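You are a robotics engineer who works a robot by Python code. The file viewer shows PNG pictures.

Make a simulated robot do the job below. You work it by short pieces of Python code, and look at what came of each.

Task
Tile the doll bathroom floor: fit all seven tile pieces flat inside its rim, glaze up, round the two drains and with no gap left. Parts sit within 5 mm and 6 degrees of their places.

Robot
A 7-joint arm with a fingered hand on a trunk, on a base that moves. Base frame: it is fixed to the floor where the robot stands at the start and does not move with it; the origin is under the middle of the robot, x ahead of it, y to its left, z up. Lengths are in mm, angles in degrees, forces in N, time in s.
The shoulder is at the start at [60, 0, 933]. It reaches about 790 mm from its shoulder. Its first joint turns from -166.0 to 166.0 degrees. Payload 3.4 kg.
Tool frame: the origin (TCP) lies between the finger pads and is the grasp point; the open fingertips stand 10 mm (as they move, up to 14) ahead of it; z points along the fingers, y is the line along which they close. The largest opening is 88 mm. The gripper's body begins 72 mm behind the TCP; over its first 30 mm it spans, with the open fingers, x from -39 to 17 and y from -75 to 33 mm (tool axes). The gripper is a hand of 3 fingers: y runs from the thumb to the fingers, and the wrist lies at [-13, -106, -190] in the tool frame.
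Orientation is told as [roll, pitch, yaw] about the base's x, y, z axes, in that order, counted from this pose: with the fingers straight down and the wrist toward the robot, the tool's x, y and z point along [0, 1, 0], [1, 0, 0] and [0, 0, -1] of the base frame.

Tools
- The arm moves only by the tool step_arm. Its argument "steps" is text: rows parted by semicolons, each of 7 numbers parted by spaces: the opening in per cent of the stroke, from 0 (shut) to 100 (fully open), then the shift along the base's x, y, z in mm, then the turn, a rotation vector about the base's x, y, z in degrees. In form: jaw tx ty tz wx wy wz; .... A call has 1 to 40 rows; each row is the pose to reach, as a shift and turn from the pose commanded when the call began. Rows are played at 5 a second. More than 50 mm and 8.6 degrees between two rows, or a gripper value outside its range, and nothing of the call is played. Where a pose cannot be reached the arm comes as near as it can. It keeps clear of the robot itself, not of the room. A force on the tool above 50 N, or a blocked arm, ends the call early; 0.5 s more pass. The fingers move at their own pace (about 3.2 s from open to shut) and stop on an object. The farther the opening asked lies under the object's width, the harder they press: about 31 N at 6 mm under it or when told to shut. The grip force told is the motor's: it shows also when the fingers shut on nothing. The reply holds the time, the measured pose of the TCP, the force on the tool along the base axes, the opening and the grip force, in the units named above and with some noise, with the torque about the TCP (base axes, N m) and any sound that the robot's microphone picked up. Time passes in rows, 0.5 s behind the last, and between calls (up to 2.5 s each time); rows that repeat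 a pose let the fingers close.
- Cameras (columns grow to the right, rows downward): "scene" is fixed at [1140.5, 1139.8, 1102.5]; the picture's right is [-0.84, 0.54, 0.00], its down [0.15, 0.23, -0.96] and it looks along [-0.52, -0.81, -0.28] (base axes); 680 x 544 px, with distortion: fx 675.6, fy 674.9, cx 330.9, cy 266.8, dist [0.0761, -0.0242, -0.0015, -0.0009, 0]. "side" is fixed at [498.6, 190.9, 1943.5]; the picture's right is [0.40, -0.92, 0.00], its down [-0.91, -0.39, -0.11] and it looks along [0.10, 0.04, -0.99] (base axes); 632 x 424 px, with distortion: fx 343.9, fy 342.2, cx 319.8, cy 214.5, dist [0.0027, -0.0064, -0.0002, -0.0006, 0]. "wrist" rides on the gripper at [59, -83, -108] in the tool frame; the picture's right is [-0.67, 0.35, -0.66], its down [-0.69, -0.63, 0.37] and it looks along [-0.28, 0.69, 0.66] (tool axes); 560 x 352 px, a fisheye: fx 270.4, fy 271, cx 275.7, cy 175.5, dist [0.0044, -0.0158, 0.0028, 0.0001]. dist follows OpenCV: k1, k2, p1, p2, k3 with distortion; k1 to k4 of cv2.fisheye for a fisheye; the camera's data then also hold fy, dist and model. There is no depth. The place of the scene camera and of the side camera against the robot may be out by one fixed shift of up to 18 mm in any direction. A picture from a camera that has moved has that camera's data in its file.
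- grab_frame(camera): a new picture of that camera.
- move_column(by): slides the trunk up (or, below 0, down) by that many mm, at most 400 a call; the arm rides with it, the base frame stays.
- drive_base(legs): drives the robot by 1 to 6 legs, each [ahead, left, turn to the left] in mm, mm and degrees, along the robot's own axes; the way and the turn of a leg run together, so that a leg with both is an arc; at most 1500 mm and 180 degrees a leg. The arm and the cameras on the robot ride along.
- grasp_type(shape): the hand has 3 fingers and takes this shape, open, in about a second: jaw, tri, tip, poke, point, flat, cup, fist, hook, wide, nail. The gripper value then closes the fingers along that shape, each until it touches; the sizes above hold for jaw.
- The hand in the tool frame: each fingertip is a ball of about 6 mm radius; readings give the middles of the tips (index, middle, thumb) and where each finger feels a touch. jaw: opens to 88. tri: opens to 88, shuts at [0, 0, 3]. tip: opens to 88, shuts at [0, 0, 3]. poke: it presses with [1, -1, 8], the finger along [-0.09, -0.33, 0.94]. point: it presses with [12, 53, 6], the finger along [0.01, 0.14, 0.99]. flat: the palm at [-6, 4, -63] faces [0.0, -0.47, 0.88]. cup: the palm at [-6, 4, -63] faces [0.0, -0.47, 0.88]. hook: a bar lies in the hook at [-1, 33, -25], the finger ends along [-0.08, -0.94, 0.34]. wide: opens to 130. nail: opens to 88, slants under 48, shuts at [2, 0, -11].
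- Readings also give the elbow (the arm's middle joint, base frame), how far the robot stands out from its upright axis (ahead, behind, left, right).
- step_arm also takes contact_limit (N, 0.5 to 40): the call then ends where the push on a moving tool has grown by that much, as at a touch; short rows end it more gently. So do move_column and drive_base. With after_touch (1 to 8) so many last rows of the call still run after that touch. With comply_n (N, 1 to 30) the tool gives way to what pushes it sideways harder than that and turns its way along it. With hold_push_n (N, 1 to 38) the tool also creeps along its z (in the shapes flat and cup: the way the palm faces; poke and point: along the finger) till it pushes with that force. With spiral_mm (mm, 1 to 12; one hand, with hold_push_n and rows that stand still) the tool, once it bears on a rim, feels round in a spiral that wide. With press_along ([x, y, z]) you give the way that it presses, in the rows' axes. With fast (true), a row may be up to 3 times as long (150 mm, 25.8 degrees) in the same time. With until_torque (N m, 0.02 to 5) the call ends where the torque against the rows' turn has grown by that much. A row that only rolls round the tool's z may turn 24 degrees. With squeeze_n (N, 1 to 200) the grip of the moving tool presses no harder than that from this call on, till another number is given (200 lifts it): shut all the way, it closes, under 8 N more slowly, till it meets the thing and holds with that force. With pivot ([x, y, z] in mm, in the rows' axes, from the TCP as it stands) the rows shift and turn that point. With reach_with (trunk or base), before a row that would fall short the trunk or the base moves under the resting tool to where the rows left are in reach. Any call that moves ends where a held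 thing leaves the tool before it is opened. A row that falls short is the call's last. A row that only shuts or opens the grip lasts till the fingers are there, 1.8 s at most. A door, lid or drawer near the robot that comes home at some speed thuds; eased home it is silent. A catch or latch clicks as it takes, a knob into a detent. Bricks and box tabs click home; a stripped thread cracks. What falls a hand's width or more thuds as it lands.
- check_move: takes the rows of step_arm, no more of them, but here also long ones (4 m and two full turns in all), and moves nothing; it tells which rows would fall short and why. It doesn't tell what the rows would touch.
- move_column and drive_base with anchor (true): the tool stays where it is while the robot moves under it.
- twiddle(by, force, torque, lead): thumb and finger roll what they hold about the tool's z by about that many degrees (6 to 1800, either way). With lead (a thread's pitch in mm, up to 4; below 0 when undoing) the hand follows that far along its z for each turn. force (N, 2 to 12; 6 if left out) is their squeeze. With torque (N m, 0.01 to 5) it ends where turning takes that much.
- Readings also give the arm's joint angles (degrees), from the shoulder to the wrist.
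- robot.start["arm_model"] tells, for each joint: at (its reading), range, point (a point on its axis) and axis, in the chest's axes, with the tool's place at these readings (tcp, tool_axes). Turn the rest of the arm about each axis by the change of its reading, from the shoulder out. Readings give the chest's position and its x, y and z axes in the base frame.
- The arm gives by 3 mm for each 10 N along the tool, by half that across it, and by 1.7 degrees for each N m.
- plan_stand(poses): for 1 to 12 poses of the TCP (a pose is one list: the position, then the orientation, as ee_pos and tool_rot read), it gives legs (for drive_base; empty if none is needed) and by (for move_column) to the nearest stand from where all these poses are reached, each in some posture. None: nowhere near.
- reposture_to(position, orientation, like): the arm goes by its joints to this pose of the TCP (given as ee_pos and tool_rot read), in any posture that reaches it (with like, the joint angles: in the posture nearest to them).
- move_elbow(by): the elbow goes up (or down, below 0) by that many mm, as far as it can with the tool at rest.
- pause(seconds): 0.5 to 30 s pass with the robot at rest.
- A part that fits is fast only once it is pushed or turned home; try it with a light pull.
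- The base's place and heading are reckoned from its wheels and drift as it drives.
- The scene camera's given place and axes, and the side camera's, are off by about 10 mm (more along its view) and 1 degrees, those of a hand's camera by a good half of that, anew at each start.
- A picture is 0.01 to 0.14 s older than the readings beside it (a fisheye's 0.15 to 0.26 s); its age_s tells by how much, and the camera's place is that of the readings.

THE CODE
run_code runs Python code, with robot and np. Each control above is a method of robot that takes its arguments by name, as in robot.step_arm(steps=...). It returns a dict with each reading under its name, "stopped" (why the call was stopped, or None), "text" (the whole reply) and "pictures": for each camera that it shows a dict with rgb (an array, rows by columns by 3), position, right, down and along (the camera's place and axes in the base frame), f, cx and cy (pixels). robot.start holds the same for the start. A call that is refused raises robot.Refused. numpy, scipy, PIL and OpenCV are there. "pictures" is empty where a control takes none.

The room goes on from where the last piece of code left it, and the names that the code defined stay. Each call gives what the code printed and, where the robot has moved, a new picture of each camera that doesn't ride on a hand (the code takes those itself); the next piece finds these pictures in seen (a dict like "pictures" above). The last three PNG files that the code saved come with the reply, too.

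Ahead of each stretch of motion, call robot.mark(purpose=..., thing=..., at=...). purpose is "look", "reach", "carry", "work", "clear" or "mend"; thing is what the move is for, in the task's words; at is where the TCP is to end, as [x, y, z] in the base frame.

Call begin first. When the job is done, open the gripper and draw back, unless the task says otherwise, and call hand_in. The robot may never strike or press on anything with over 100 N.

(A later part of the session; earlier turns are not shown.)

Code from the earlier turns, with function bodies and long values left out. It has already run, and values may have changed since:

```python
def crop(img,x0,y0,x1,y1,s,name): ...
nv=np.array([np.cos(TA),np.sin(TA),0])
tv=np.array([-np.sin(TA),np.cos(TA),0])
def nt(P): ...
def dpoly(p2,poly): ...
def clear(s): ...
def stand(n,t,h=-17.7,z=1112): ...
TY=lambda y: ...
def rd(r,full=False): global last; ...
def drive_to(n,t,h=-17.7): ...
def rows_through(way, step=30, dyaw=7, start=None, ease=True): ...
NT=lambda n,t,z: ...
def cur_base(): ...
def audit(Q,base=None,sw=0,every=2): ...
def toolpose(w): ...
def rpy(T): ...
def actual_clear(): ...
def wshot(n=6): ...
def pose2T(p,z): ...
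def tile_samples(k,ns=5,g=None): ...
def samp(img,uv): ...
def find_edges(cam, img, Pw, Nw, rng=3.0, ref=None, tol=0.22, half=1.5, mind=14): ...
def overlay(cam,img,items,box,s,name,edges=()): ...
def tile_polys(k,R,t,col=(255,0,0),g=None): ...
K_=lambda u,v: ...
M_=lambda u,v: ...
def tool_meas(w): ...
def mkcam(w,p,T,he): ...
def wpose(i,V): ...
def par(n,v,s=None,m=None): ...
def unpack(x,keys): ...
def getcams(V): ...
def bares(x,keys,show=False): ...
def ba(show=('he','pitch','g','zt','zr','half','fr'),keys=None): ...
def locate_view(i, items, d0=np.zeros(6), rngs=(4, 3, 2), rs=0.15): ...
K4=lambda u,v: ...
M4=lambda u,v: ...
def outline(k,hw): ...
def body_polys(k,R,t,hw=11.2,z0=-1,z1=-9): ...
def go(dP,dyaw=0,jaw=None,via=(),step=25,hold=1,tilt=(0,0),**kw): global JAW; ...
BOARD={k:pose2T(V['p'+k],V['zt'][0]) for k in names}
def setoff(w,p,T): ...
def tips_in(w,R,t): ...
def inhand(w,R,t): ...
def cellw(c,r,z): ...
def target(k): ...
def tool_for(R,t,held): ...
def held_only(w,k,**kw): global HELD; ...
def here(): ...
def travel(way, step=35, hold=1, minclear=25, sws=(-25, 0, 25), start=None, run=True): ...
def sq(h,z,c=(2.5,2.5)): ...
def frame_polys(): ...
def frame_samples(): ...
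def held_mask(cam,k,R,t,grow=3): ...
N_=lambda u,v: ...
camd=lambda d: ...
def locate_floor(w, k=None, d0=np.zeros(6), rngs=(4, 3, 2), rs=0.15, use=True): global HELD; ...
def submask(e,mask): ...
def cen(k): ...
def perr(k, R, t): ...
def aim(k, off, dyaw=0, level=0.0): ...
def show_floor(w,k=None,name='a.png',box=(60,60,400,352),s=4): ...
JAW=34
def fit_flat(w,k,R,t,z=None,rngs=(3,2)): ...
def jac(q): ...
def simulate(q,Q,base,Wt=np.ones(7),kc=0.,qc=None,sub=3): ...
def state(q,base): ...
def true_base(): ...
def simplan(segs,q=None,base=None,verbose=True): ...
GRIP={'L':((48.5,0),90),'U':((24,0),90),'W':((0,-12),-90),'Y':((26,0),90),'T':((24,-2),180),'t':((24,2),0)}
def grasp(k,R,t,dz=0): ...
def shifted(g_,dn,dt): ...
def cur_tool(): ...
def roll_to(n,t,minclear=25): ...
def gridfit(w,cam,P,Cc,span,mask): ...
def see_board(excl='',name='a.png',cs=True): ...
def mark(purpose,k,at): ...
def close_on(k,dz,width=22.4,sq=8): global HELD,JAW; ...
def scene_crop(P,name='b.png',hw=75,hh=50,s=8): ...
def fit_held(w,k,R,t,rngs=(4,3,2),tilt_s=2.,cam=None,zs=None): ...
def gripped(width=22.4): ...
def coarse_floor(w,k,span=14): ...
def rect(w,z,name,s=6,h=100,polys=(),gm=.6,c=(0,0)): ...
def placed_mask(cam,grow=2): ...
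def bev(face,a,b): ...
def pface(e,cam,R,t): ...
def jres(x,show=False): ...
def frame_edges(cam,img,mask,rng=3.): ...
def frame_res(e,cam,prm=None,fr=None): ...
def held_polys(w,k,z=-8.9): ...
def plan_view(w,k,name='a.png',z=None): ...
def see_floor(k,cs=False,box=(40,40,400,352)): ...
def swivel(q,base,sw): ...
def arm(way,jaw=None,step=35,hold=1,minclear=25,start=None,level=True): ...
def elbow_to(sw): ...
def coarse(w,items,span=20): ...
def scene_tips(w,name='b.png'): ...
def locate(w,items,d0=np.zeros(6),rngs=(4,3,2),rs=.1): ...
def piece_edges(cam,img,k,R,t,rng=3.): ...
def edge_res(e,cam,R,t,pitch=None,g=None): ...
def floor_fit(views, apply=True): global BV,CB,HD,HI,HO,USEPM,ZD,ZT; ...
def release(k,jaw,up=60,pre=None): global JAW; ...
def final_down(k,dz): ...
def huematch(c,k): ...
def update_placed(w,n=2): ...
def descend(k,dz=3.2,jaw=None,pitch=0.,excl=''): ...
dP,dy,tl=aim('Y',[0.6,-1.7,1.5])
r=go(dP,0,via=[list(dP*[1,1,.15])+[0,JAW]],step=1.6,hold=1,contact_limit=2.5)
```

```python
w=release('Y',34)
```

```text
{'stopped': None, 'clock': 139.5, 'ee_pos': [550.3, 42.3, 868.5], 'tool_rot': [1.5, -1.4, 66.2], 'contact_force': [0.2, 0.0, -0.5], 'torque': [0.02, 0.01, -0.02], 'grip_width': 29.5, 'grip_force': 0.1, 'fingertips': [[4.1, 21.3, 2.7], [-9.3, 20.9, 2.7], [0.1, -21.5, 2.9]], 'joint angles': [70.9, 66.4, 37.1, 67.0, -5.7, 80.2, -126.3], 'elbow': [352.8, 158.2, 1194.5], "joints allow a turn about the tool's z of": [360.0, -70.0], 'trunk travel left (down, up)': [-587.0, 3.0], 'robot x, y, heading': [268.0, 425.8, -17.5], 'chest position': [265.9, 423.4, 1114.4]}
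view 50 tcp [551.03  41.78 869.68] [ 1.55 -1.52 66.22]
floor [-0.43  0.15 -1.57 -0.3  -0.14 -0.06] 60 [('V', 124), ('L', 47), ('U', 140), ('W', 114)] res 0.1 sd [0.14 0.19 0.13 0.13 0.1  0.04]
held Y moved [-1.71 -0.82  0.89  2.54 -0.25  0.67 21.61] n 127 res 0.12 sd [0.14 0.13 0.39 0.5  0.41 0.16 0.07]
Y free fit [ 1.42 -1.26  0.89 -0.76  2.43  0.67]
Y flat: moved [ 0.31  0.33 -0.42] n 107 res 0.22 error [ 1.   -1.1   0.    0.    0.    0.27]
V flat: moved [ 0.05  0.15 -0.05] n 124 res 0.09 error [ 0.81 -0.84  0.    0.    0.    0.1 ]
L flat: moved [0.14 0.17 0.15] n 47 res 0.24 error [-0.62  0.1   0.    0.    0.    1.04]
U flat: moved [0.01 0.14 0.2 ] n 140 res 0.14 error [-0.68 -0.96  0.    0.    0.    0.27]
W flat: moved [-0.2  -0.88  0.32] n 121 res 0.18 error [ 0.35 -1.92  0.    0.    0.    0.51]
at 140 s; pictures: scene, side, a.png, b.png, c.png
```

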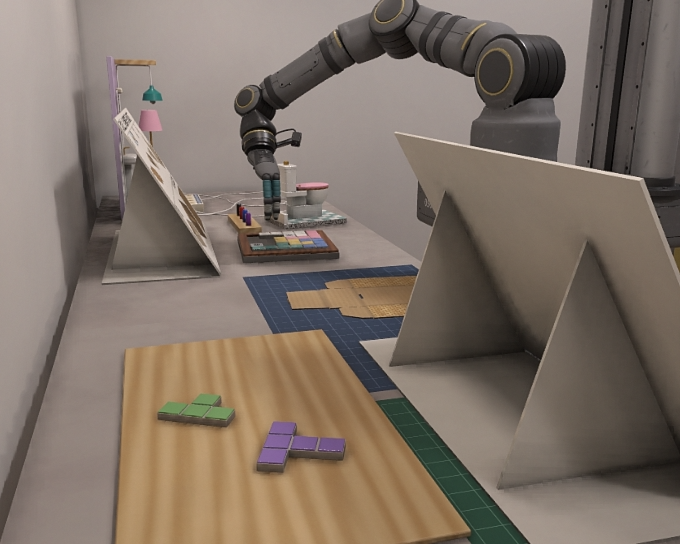

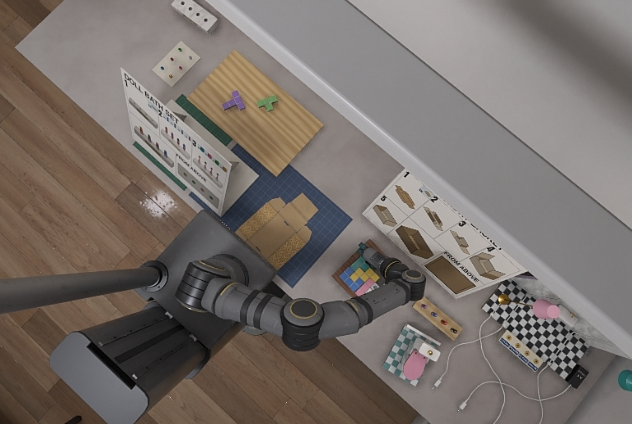

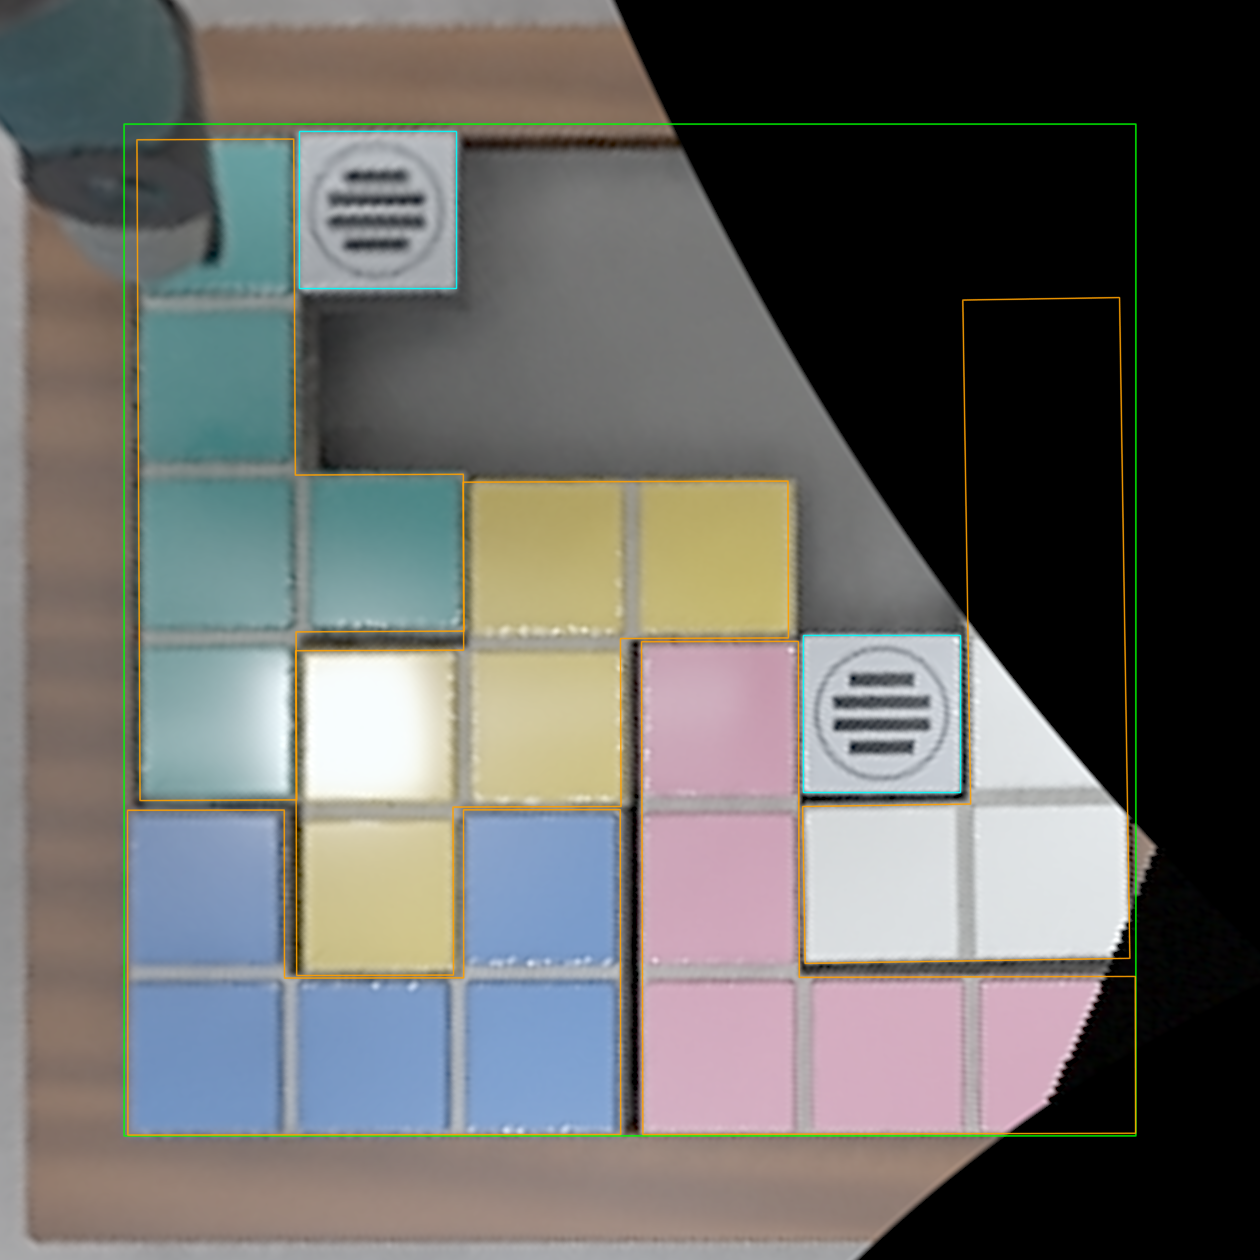

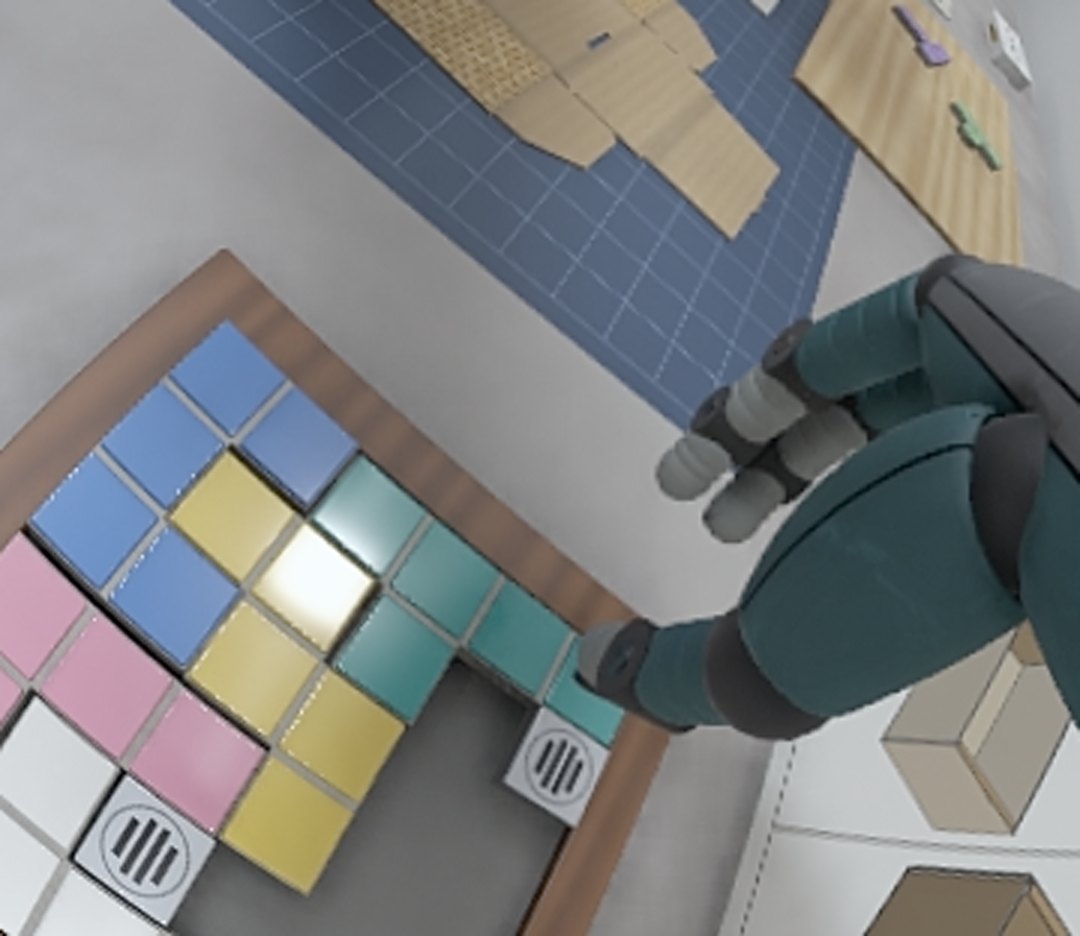

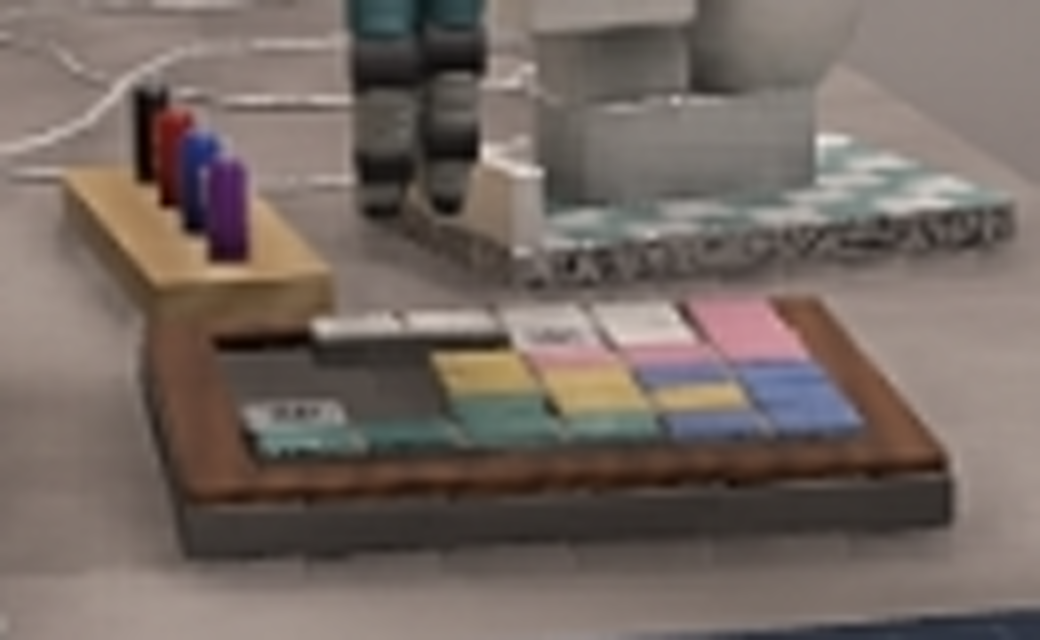

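```python
k='T'
print(GRIP['T'],GRIP['t'])
b=true_base(); n0,t0=b[:2]@nv[:2], b[:2]@tv[:2]; print(n0,t0,b)
print(grasp('T',*BOARD['T'],60),nt(grasp('T',*BOARD['T'],60)[:3]),grasp('T',*target('T'),26),nt(grasp('T',*target('T'),26)[:3]))
print(grasp('t',*BOARD['t'],60),nt(grasp('t',*BOARD['t'],60)[:3]),grasp('t',*target('t'),26),nt(grasp('t',*target('t'),26)[:3]))
```

```text
((24, -2), 180) ((24, 2), 0)
123.62422080939473 487.7772731859633 [ 266.07245073  427.10076934  -17.31392167 1114.4       ]
[np.float64(883.0576078888997), np.float64(658.396416045621), np.float64(854.9098523926738), np.float64(49.865914158084735)] [[641.1 895.7 854.9]] [np.float64(538.8782808198712), np.float64(-51.418939428742476), np.float64(829.0744797038845), np.float64(67.08939211043796)] [[529.  114.9 829.1]]
[np.float64(922.3624562460164), np.float64(563.7514010442653), np.float64(854.9098523926738), np.float64(-46.63738803200724)] [[707.3 817.5 854.9]] [np.float64(535.4576962255455), np.float64(2.137569055596394), np.float64(829.0744797038845), np.float64(67.08939211043798)] [[509.5 164.8 829.1]]
at 140 s; pictures: none, as the robot has not moved
```

```python
def sim_trip(k,nb,tb,tp,q=None,base=None,ymid=None,verbose=True,npl=124,ymid2=None):
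    b=true_base() if base is None else base; n0,t0=b[:2]@nv[:2], b[:2]@tv[:2]
    g60=grasp(k,*BOARD[k],60); gT=grasp(k,*target(k),28); pT=np.array(gT[:3]); yT=gT[3]
    ym=(g60[3]+yT)/2 if ymid is None else ymid; ym2=ym if ymid2 is None else ymid2
    segs=[('arm',[NT(550,400,880)+[ym],shifted(g60,n0-nb,t0-tb)]),('drive',(nb,tb)),('arm',[grasp(k,*BOARD[k],2)]),
          ('arm',[grasp(k,*BOARD[k],22),shifted(g60,-5,-20)]),('drive',(npl,tp)),('arm',[NT(550,350,870)+[ym2],list(pT+NT(4,20,20))+[yT],gT]),('arm',[grasp(k,*target(k),2)]),('arm',[grasp(k,*target(k),62)])]
    return simplan(segs,q,base,verbose)
for tb,tp in [(650,400),(700,400),(750,400),(700,440)]:
    print('T',tb,tp); q_,b_,res=sim_trip('T',124,tb,tp)
q_,b_,res=sim_trip('T',124,700,400,verbose=False)
for tb in (650,700,750,800):
    print('t',tb); sim_trip('t',124,tb,430,q_,b_)
```

```text
T 650 400
  arm clear (80, 'easel', 29) sw 28 D 456 maxD 500 lim 37 dq 7 q [7.0, 56.0, 34.0, 89.0, 10.0, 19.0, -68.0]
  drive clear (83, 'easel', 16) sw 28 D 456 maxD 456 lim 58 dq 0 q [7.0, 56.0, 34.0, 89.0, 10.0, 19.0, -68.0]
  arm clear (59, 'easel', 14) sw 32 D 469 maxD 469 lim 52 dq 3 q [7.0, 66.0, 34.0, 85.0, 8.0, 15.0, -71.0]
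  arm clear (64, 'easel', 15) sw 29 D 446 maxD 466 lim 54 dq 4 q [11.0, 55.0, 36.0, 92.0, 10.0, 19.0, -70.0]
  drive clear (81, 'easel', 17) sw 29 D 446 maxD 446 lim 55 dq 0 q [11.0, 55.0, 36.0, 92.0, 10.0, 19.0, -70.0]
  arm clear (64, 'bottles', 28) sw 35 D 532 maxD 532 lim 34 dq 9 q [68.0, 74.0, 36.0, 59.0, -8.0, 79.0, -128.0]
  arm clear (53, 'bottles', 28) sw 36 D 537 maxD 537 lim 37 dq 2 q [66.0, 78.0, 36.0, 56.0, -9.0, 78.0, -129.0]
  arm clear (56, 'bottles', 28) sw 35 D 527 maxD 535 lim 34 dq 3 q [69.0, 69.0, 38.0, 61.0, -7.0, 81.0, -127.0]
T 700 400
  arm clear (96, 'easel', 29) sw 30 D 443 maxD 500 lim 38 dq 7 q [17.0, 55.0, 37.0, 93.0, 9.0, 21.0, -73.0]
  drive clear (82, 'easel', 16) sw 30 D 443 maxD 443 lim 54 dq 0 q [17.0, 55.0, 37.0, 93.0, 9.0, 21.0, -73.0]
  arm clear (58, 'easel', 14) sw 34 D 456 maxD 456 lim 53 dq 3 q [16.0, 65.0, 36.0, 89.0, 8.0, 16.0, -77.0]
  arm clear (62, 'easel', 15) sw 31 D 435 maxD 453 lim 51 dq 4 q [21.0, 55.0, 39.0, 96.0, 9.0, 21.0, -76.0]
  drive clear (79, 'easel', 17) sw 31 D 435 maxD 435 lim 51 dq 0 q [21.0, 55.0, 39.0, 96.0, 9.0, 21.0, -76.0]
  arm clear (64, 'bottles', 28) sw 35 D 532 maxD 532 lim 35 dq 10 q [67.0, 74.0, 36.0, 59.0, -8.0, 79.0, -128.0]
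  arm clear (53, 'bottles', 28) sw 35 D 537 maxD 537 lim 37 dq 2 q [66.0, 78.0, 35.0, 56.0, -9.0, 78.0, -129.0]
  arm clear (56, 'bottles', 28) sw 35 D 527 maxD 535 lim 34 dq 3 q [69.0, 69.0, 37.0, 61.0, -7.0, 81.0, -127.0]
T 750 400
  arm clear (118, 'easel2', 27) sw 32 D 435 maxD 499 lim 39 dq 8 q [25.0, 55.0, 39.0, 96.0, 8.0, 23.0, -79.0]
  drive clear (80, 'easel', 16) sw 32 D 435 maxD 435 lim 51 dq 0 q [25.0, 55.0, 39.0, 96.0, 8.0, 23.0, -79.0]
  arm clear (54, 'easel', 14) sw 35 D 448 maxD 448 lim 52 dq 3 q [24.0, 65.0, 38.0, 92.0, 7.0, 19.0, -82.0]
  arm clear (58, 'easel', 15) sw 33 D 429 maxD 446 lim 49 dq 4 q [29.0, 55.0, 40.0, 98.0, 8.0, 24.0, -81.0]
  drive clear (76, 'easel', 17) sw 33 D 429 maxD 429 lim 49 dq 0 q [29.0, 55.0, 40.0, 98.0, 8.0, 24.0, -81.0]
  arm clear (64, 'bottles', 28) sw 35 D 532 maxD 532 lim 36 dq 9 q [67.0, 74.0, 36.0, 59.0, -8.0, 79.0, -128.0]
  arm clear (53, 'bottles', 28) sw 35 D 537 maxD 537 lim 37 dq 2 q [66.0, 78.0, 35.0, 56.0, -9.0, 78.0, -129.0]
  arm clear (56, 'bottles', 28) sw 35 D 527 maxD 535 lim 34 dq 3 q [68.0, 69.0, 37.0, 61.0, -7.0, 81.0, -127.0]
T 700 440
  arm clear (96, 'easel', 29) sw 30 D 443 maxD 500 lim 38 dq 7 q [17.0, 55.0, 37.0, 93.0, 9.0, 21.0, -73.0]
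  drive clear (82, 'easel', 16) sw 30 D 443 maxD 443 lim 54 dq 0 q [17.0, 55.0, 37.0, 93.0, 9.0, 21.0, -73.0]
  arm clear (58, 'easel', 14) sw 34 D 456 maxD 456 lim 53 dq 3 q [16.0, 65.0, 36.0, 89.0, 8.0, 16.0, -77.0]
  arm clear (62, 'easel', 15) sw 31 D 435 maxD 453 lim 51 dq 4 q [21.0, 55.0, 39.0, 96.0, 9.0, 21.0, -76.0]
  drive clear (79, 'easel', 17) sw 31 D 435 maxD 435 lim 51 dq 0 q [21.0, 55.0, 39.0, 96.0, 9.0, 21.0, -76.0]
  arm clear (64, 'bottles', 28) sw 35 D 562 maxD 562 lim 25 dq 12 q [64.0, 82.0, 35.0, 39.0, -9.0, 90.0, -131.0]
  arm clear (53, 'bottles', 28) sw 35 D 567 maxD 567 lim 26 dq 3 q [62.0, 87.0, 34.0, 34.0, -9.0, 89.0, -133.0]
  arm clear (56, 'bottles', 28) sw 35 D 557 maxD 565 lim 24 dq 4 q [65.0, 77.0, 36.0, 43.0, -8.0, 91.0, -130.0]
t 650
  arm clear (90, 'wall', 27) sw 43 D 477 maxD 515 lim 12 dq 12 q [6.0, 66.0, 47.0, 82.0, 83.0, -61.0, -72.0]
  drive clear (77, 'easel', 15) sw 43 D 477 maxD 477 lim 52 dq 0 q [6.0, 66.0, 47.0, 82.0, 83.0, -61.0, -72.0]
  arm clear (52, 'easel', 13) sw 43 D 489 maxD 489 lim 45 dq 3 q [3.0, 73.0, 43.0, 78.0, 78.0, -58.0, -68.0]
  arm clear (57, 'easel', 14) sw 41 D 464 maxD 486 lim 46 dq 4 q [9.0, 64.0, 47.0, 86.0, 82.0, -59.0, -71.0]
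  drive clear (76, 'easel', 16) sw 41 D 464 maxD 464 lim 54 dq 0 q [9.0, 64.0, 47.0, 86.0, 82.0, -59.0, -71.0]
  arm clear (84, 'easel2', 27) sw 37 D 504 maxD 504 lim 16 dq 10 q [73.0, 69.0, 39.0, 72.0, -10.0, 73.0, -127.0]
  arm clear (98, 'easel2', 27) sw 37 D 510 maxD 510 lim 42 dq 2 q [72.0, 73.0, 38.0, 69.0, -11.0, 71.0, -128.0]
  arm clear (103, 'easel2', 27) sw 37 D 499 maxD 507 lim 40 dq 3 q [74.0, 65.0, 41.0, 74.0, -9.0, 75.0, -125.0]
t 700
  arm clear (90, 'wall', 27) sw 40 D 457 maxD 515 lim 12 dq 12 q [13.0, 62.0, 46.0, 89.0, 81.0, -56.0, -72.0]
  drive clear (78, 'easel', 16) sw 40 D 457 maxD 457 lim 56 dq 0 q [13.0, 62.0, 46.0, 89.0, 81.0, -56.0, -72.0]
  arm clear (55, 'easel', 14) sw 40 D 470 maxD 470 lim 48 dq 3 q [10.0, 70.0, 42.0, 85.0, 75.0, -53.0, -67.0]
  arm clear (59, 'easel', 14) sw 39 D 446 maxD 467 lim 50 dq 3 q [16.0, 60.0, 46.0, 92.0, 80.0, -54.0, -71.0]
  drive clear (76, 'easel', 16) sw 39 D 446 maxD 446 lim 55 dq 0 q [16.0, 60.0, 46.0, 92.0, 80.0, -54.0, -71.0]
  arm clear (85, 'easel2', 27) sw 37 D 504 maxD 504 lim 17 dq 9 q [73.0, 69.0, 39.0, 72.0, -10.0, 73.0, -127.0]
  arm clear (98, 'easel2', 27) sw 37 D 510 maxD 510 lim 43 dq 2 q [72.0, 73.0, 38.0, 69.0, -11.0, 71.0, -128.0]
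  arm clear (103, 'easel2', 27) sw 36 D 499 maxD 507 lim 40 dq 3 q [74.0, 65.0, 41.0, 74.0, -9.0, 75.0, -126.0]
t 750
  arm clear (90, 'wall', 27) sw 37 D 443 maxD 515 lim 12 dq 12 q [19.0, 59.0, 44.0, 93.0, 80.0, -51.0, -73.0]
  drive clear (79, 'easel', 16) sw 37 D 443 maxD 443 lim 54 dq 0 q [19.0, 59.0, 44.0, 93.0, 80.0, -51.0, -73.0]
  arm clear (55, 'easel', 14) sw 38 D 455 maxD 455 lim 51 dq 3 q [16.0, 67.0, 39.0, 89.0, 73.0, -49.0, -67.0]
  arm clear (59, 'easel', 15) sw 36 D 433 maxD 453 lim 51 dq 3 q [22.0, 57.0, 43.0, 96.0, 79.0, -49.0, -72.0]
  drive clear (76, 'easel', 17) sw 36 D 433 maxD 433 lim 51 dq 0 q [22.0, 57.0, 43.0, 96.0, 79.0, -49.0, -72.0]
  arm clear (81, 'easel2', 27) sw 37 D 504 maxD 504 lim 17 dq 9 q [73.0, 69.0, 39.0, 72.0, -10.0, 73.0, -127.0]
  arm clear (98, 'easel2', 27) sw 37 D 510 maxD 510 lim 43 dq 2 q [72.0, 73.0, 38.0, 69.0, -11.0, 71.0, -128.0]
  arm clear (103, 'easel2', 27) sw 36 D 499 maxD 507 lim 40 dq 3 q [74.0, 65.0, 41.0, 74.0, -9.0, 75.0, -125.0]
t 800
  arm clear (66, 'easel2', 27) sw 34 D 433 maxD 515 lim 12 dq 12 q [26.0, 56.0, 42.0, 96.0, 79.0, -45.0, -75.0]
  drive clear (66, 'easel2', 27) sw 34 D 433 maxD 433 lim 51 dq 0 q [26.0, 56.0, 42.0, 96.0, 79.0, -45.0, -75.0]
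  arm clear (54, 'easel', 14) sw 35 D 446 maxD 446 lim 51 dq 3 q [22.0, 65.0, 38.0, 92.0, 71.0, -44.0, -68.0]
  arm clear (57, 'easel', 15) sw 33 D 426 maxD 443 lim 48 dq 3 q [28.0, 55.0, 41.0, 99.0, 78.0, -43.0, -74.0]
  drive clear (74, 'easel', 17) sw 33 D 426 maxD 426 lim 48 dq 0 q [28.0, 55.0, 41.0, 99.0, 78.0, -43.0, -74.0]
  arm clear (61, 'easel2', 27) sw 35 D 504 maxD 504 lim 18 dq 9 q [72.0, 69.0, 38.0, 72.0, -9.0, 73.0, -128.0]
  arm clear (98, 'easel2', 27) sw 36 D 510 maxD 510 lim 43 dq 2 q [71.0, 73.0, 37.0, 69.0, -9.0, 71.0, -129.0]
  arm clear (103, 'easel2', 27) sw 35 D 499 maxD 507 lim 40 dq 3 q [73.0, 64.0, 39.0, 74.0, -7.0, 75.0, -126.0]
at 140 s; pictures: none, as the robot has not moved
```

```python
k='T'; nb,tb=124,660
b=true_base(); n0,t0=b[:2]@nv[:2], b[:2]@tv[:2]
mark('reach',k,grasp(k,*BOARD[k],2)[:3])
g60=grasp(k,*BOARD[k],60)
arm([NT(550,400,880)+[58],shifted(g60,n0-nb,t0-tb)],jaw=94,hold=0)
roll_to(nb,tb)
w=see_board(); print(tips_in(w,*BOARD[k])); print(actual_clear()); scene_crop(w['tool'][0]-[0,0,25],'c.png',110,90,5)
```

```text
arm clear (83, 'easel', 29) sw 29 D 453 maxD 500 lim 37 dq 7 q [9.0, 56.0, 35.0, 90.0, 10.0, 19.0, -69.0]
{'stopped': None, 'clock': 144.6, 'ee_pos': [829.1, 491.2, 853.7], 'tool_rot': [-0.1, -0.1, 49.9], 'contact_force': [-0.1, 0.3, -0.2], 'torque': [-0.01, 0.01, 0.01], 'grip_width': 81.0, 'grip_force': 0.1, 'fingertips': [[5.3, 44.3, 4.3], [-9.5, 46.8, 2.8], [1.4, -48.0, 2.3]], 'joint angles': [10.0, 56.0, 35.6, 90.7, 9.0, 19.1, -68.9], 'elbow': [536.5, 316.2, 1239.9], "joints allow a turn about the tool's z of": [160.0, -70.0], 'trunk travel left (down, up)': [-587.0, 3.0], 'robot x, y, heading': [268.0, 425.8, -17.5], 'chest position': [267.7, 424.0, 1115.6]}
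  drive clear (83, 'easel', 17) sw 29 D 451 maxD 451 lim 56 dq 0 q [10.0, 56.0, 36.0, 91.0, 9.0, 19.0, -69.0]
leg [-1.3, 171.4, 0.0]
{'stopped': None, 'clock': 146.4, 'ee_pos': [879.4, 652.8, 854.8], 'tool_rot': [-0.1, -0.1, 49.9], 'contact_force': [0.0, -0.5, -0.4], 'torque': [-0.03, -0.01, 0.03], 'grip_width': 81.0, 'grip_force': 0.1, 'fingertips': [[5.3, 44.3, 4.3], [-9.1, 47.7, 3.7], [1.4, -48.0, 2.3]], 'joint angles': [10.0, 55.9, 35.6, 90.8, 9.0, 19.1, -68.8], 'elbow': [591.6, 479.0, 1237.5], 'trunk travel left (down, up)': [-587.0, 3.0], 'robot x, y, heading': [314.9, 586.6, -17.5], 'chest position': [316.7, 586.9, 1113.8]}
view 51 tcp [879.47 651.88 853.94] [-0.05 -0.06 50.05]
coarse 1.0 -4.0 101.0
located [ 0.85 -4.21 -0.58 -0.02 -0.   -0.14 21.6  21.44] [('T', 140), ('t', 34)] res 0.14
[[-14.63  -5.27  54.63]
 [-18.07   9.12  55.25]
 [ 77.66  -1.17  56.52]]
((82, 'easel', 16), np.float64(29.2), 451)
at 146 s; pictures: scene, side, a.png, c.png
```

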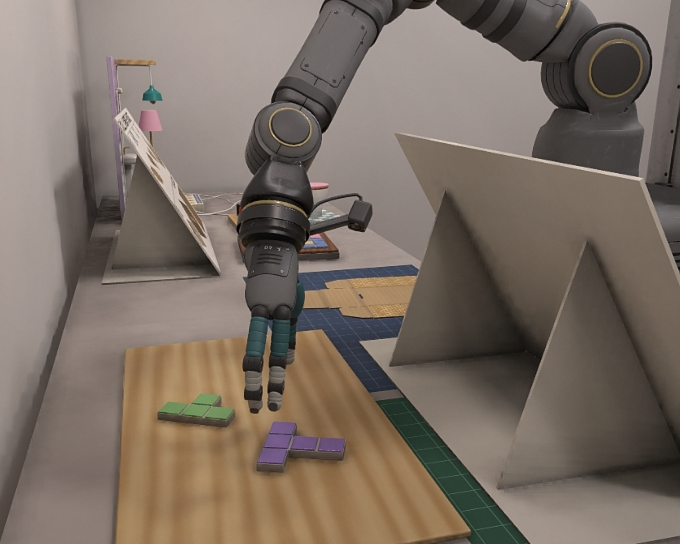

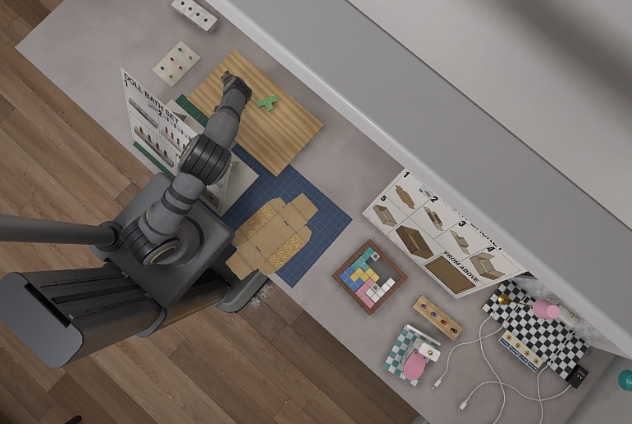

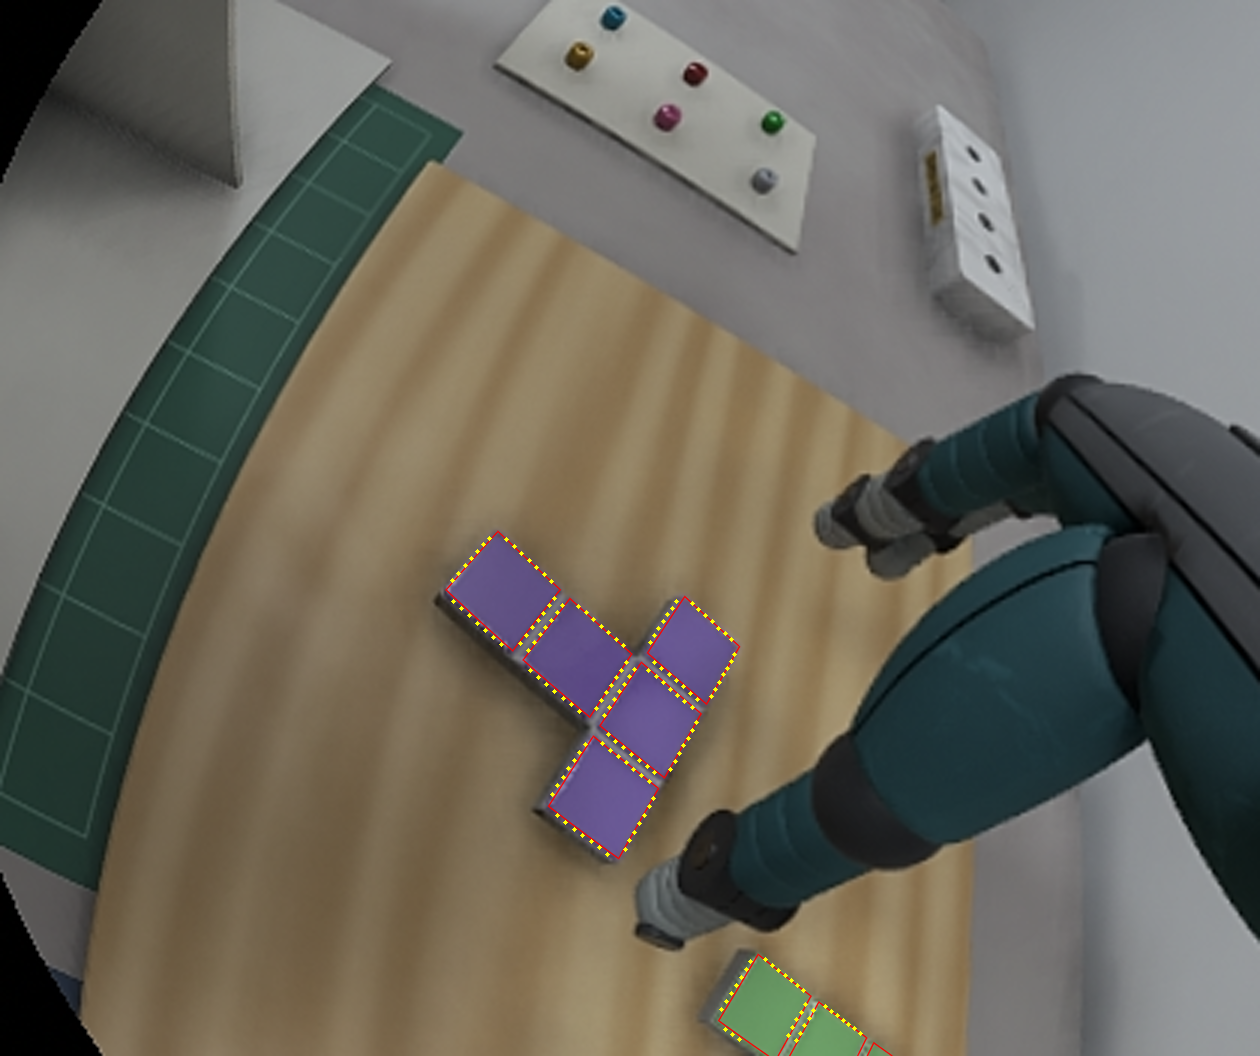

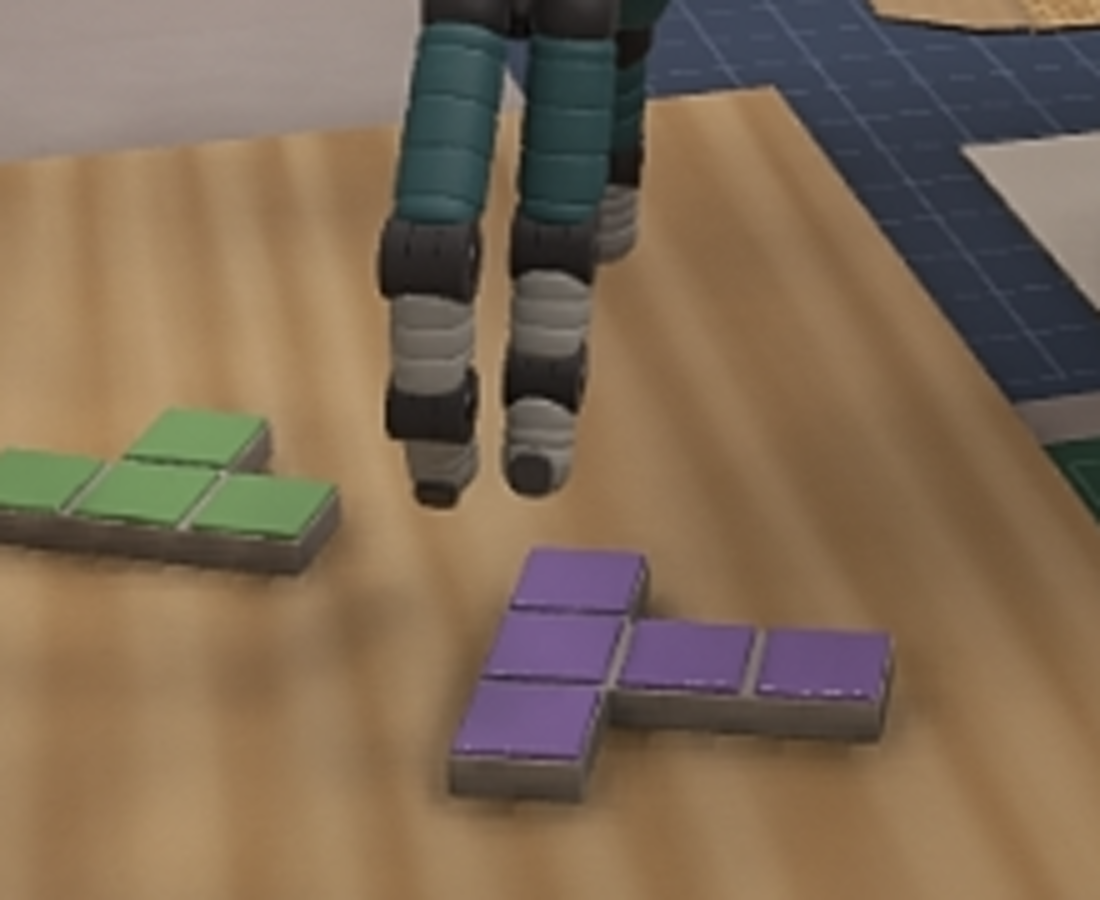

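```python
GRIP['T']=((23.3,-1.6),180)
w=descend('T',3.8,pitch=1.0); scene_crop(w['tool'][0],'c.png',70,55,8); crop(w['rgb'],140,120,340,352,4.5,'b.png')
```

```text
arm clear (61, 'easel', 14) sw 32 D 466 maxD 466 lim 52 dq 3 q [8.0, 66.0, 34.0, 86.0, 8.0, 15.0, -71.0]
{'stopped': None, 'clock': 148.2, 'ee_pos': [882.5, 658.9, 798.0], 'tool_rot': [0.0, -1.1, 49.9], 'contact_force': [0.3, 0.1, -0.5], 'mean force': [-0.01, -0.02, 0.1], 'torque': [0.02, 0.01, -0.02], 'grip_width': 81.0, 'grip_force': 0.1, 'fingertips': [[5.3, 44.3, 4.3], [-9.1, 47.7, 3.7], [1.4, -48.0, 2.3]], 'joint angles': [9.3, 66.3, 35.8, 86.2, 7.1, 14.8, -72.4], 'elbow': [607.2, 471.3, 1195.6], "joints allow a turn about the tool's z of": [150.0, -60.0], 'trunk travel left (down, up)': [-587.0, 3.0], 'robot x, y, heading': [314.9, 586.4, -17.5], 'chest position': [316.7, 586.5, 1113.8]}
view 52 tcp [882.11 659.07 798.48] [ 0.09 -1.   50.04]
located [ 0.08 -0.09  1.3  -0.14  0.02  0.07 21.81 21.45] [('T', 127), ('t', 11)] res 0.12
T flat: moved [-0.04 -0.08 -0.13] n 72 res 0.13 error 
tcp in piece [22.63 -1.88  4.63] [[-21.71  -7.42   1.04]
 [-25.18   6.96   1.7 ]
 [ 70.59  -3.01   1.56]]
at 148 s; pictures: scene, side, a.png, c.png, b.png
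```

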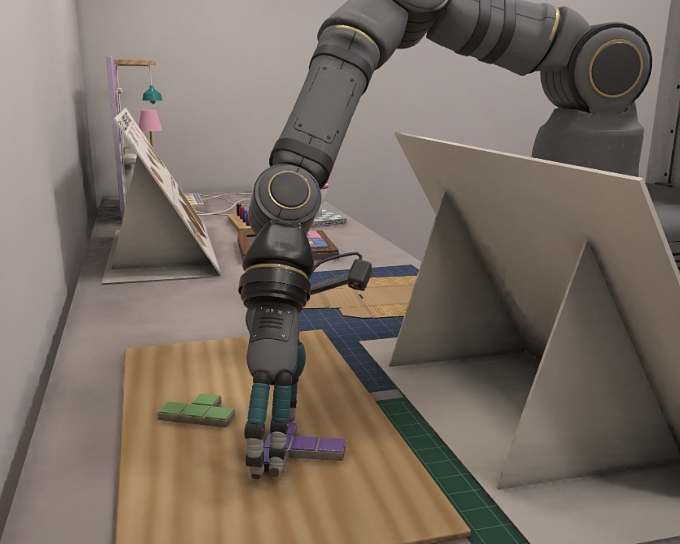

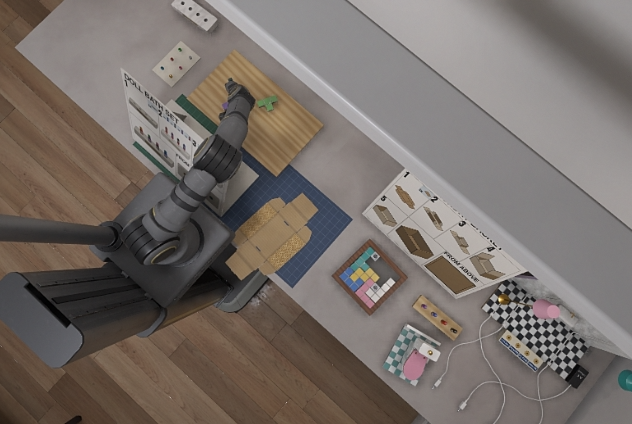

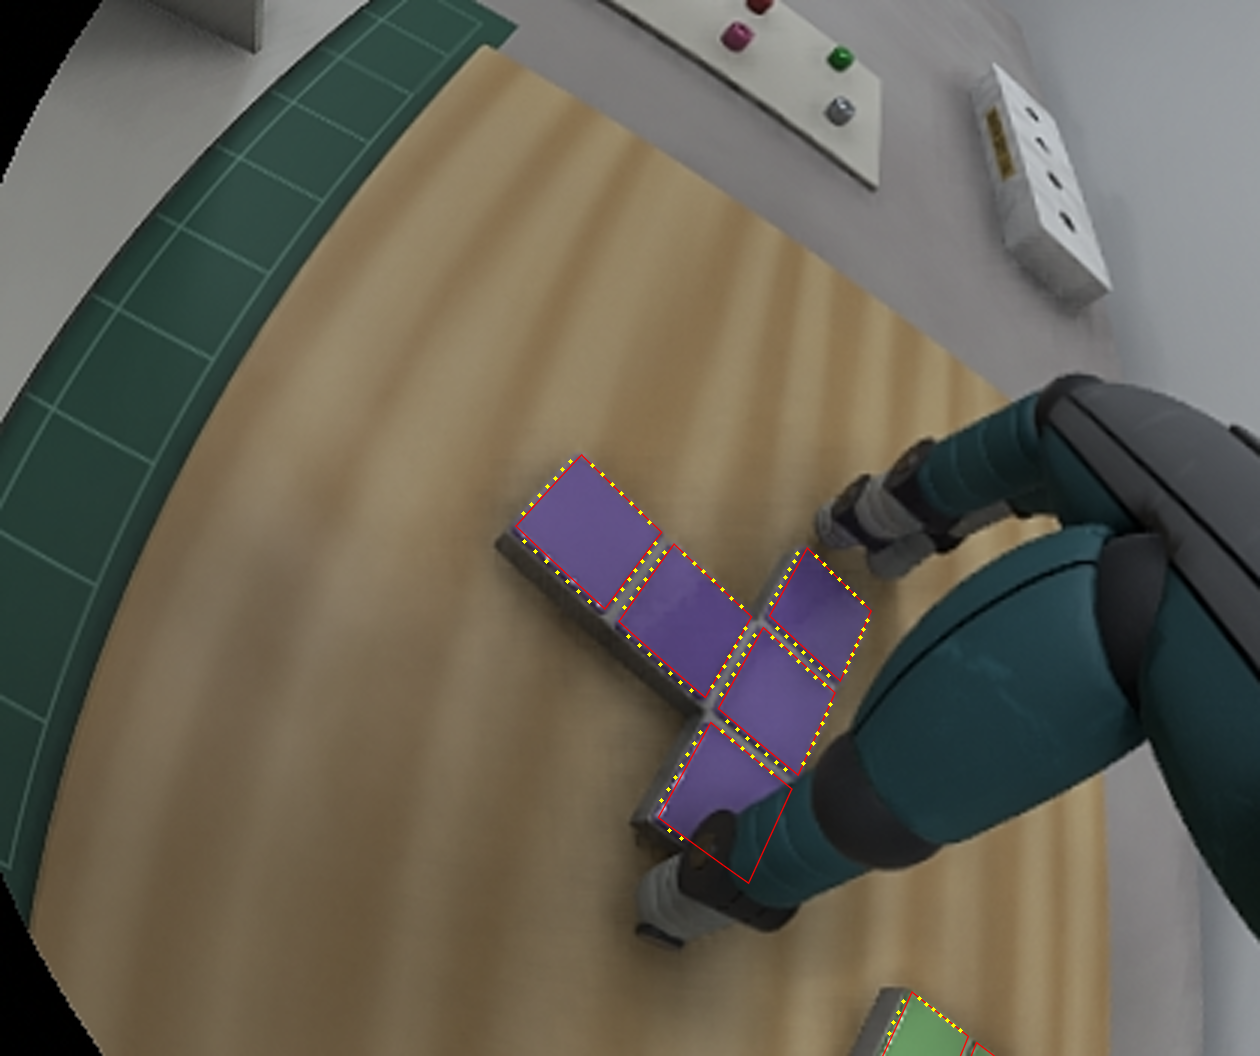

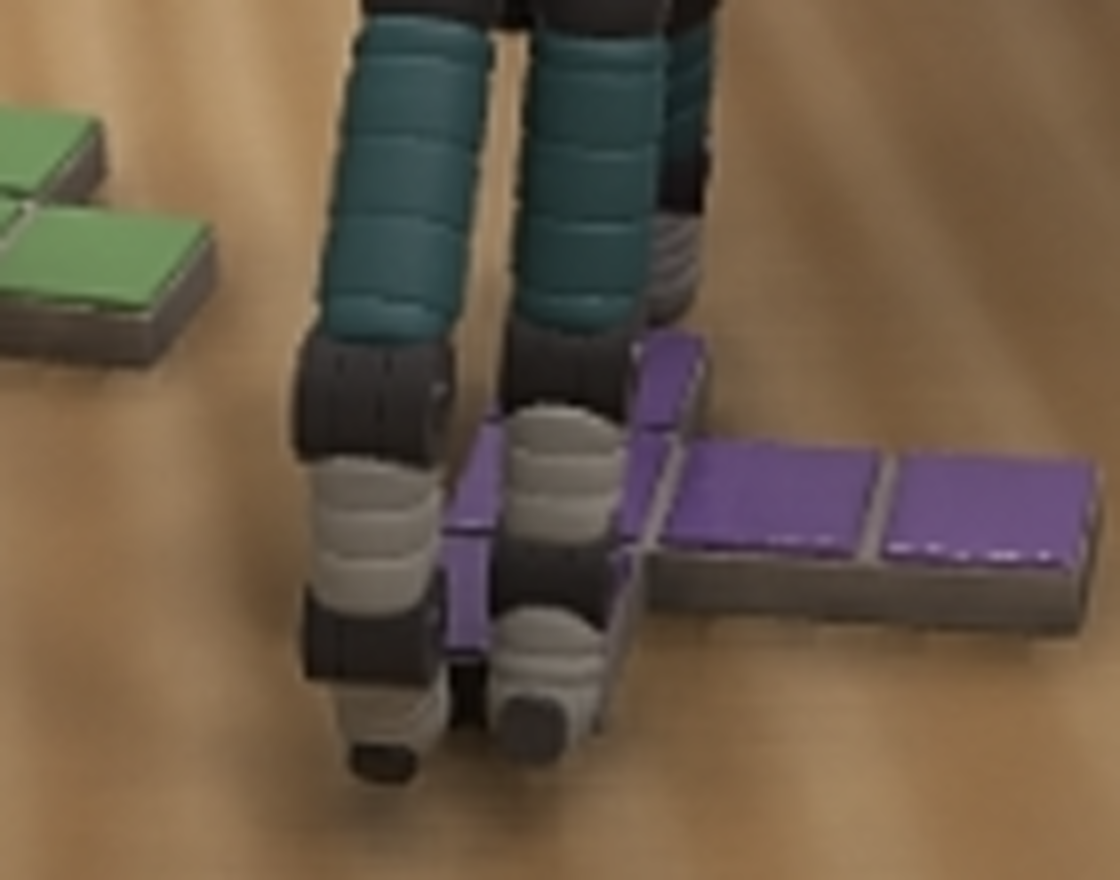

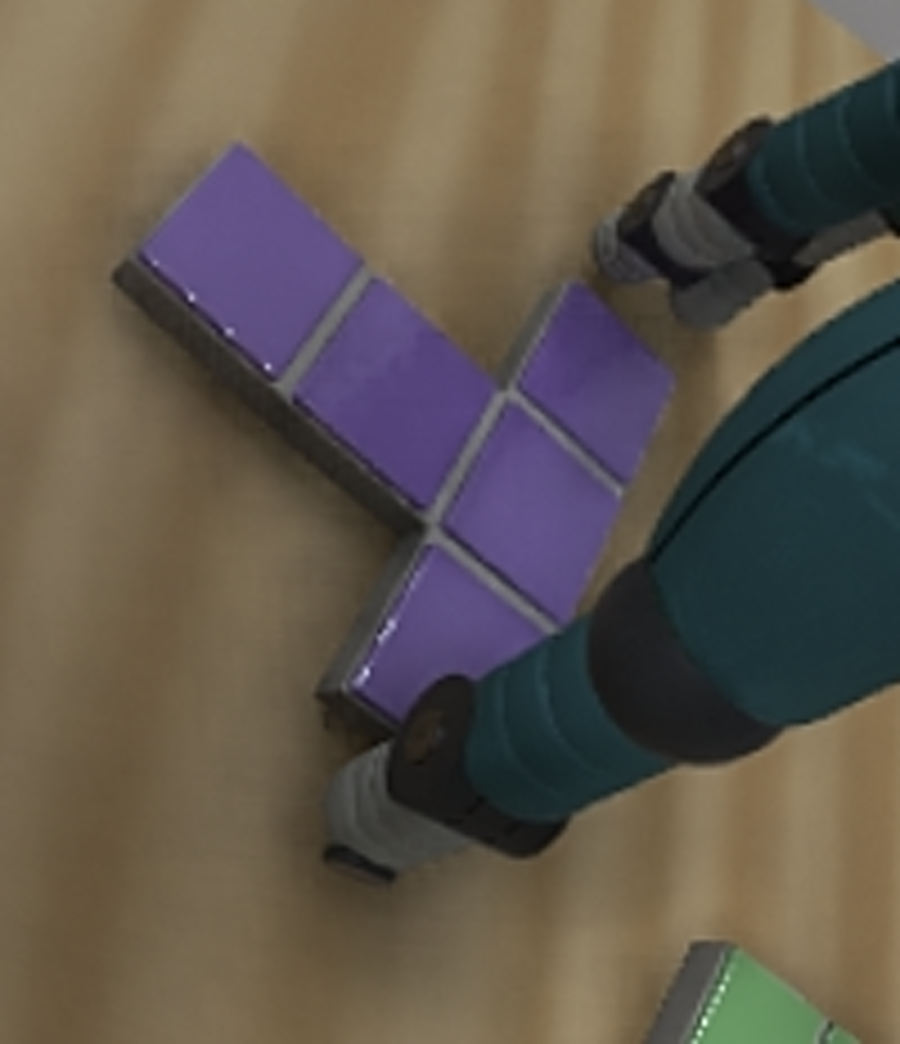

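```python
GRIP['T']=((23.3,-1.3),180)
w=close_on('T',1.5,width=70.4,sq=9)
```

```text
last correction [ 0.01 -0.89 -3.13]
{'stopped': None, 'clock': 149.7, 'ee_pos': [882.2, 657.2, 796.2], 'tool_rot': [0.0, -1.0, 49.9], 'contact_force': [-0.3, 0.0, 1.9], 'mean force': [-0.64, -0.5, 1.22], 'torque': [-0.07, 0.01, -0.01], 'grip_width': 74.2, 'grip_force': 9.0, 'fingertips': [[5.2, 40.7, 4.4], [-9.0, 42.3, 4.2], [0.1, -38.4, 3.0]], 'touch': [[5.5, 37.0, 2.1], [-10.0, 37.7, 2.8], [-0.4, -35.6, 3.3]], 'joint angles': [9.3, 66.7, 35.7, 85.8, 7.0, 14.8, -72.5], 'elbow': [606.2, 473.9, 1191.2], "joints allow a turn about the tool's z of": [150.0, -60.0], 'trunk travel left (down, up)': [-587.0, 3.0], 'robot x, y, heading': [314.9, 586.4, -17.5], 'chest position': [316.6, 586.4, 1113.8]}
view 53 tcp [882.58 656.77 795.64] [-0.02 -0.9  49.96]
held T moved [ 1.06  2.42  1.01 -0.83  0.05  1.73 21.83] n 121 res 0.11 sd [0.12 0.07 0.17 0.25 0.17 0.13 0.05]
tcp in piece [26.25 -0.6   0.35] [[-14.67  -4.82  -2.88]
 [-15.91   9.41  -2.76]
 [ 64.54  -1.68  -3.71]]
at 150 s; pictures: scene, side, a.png, b.png
```

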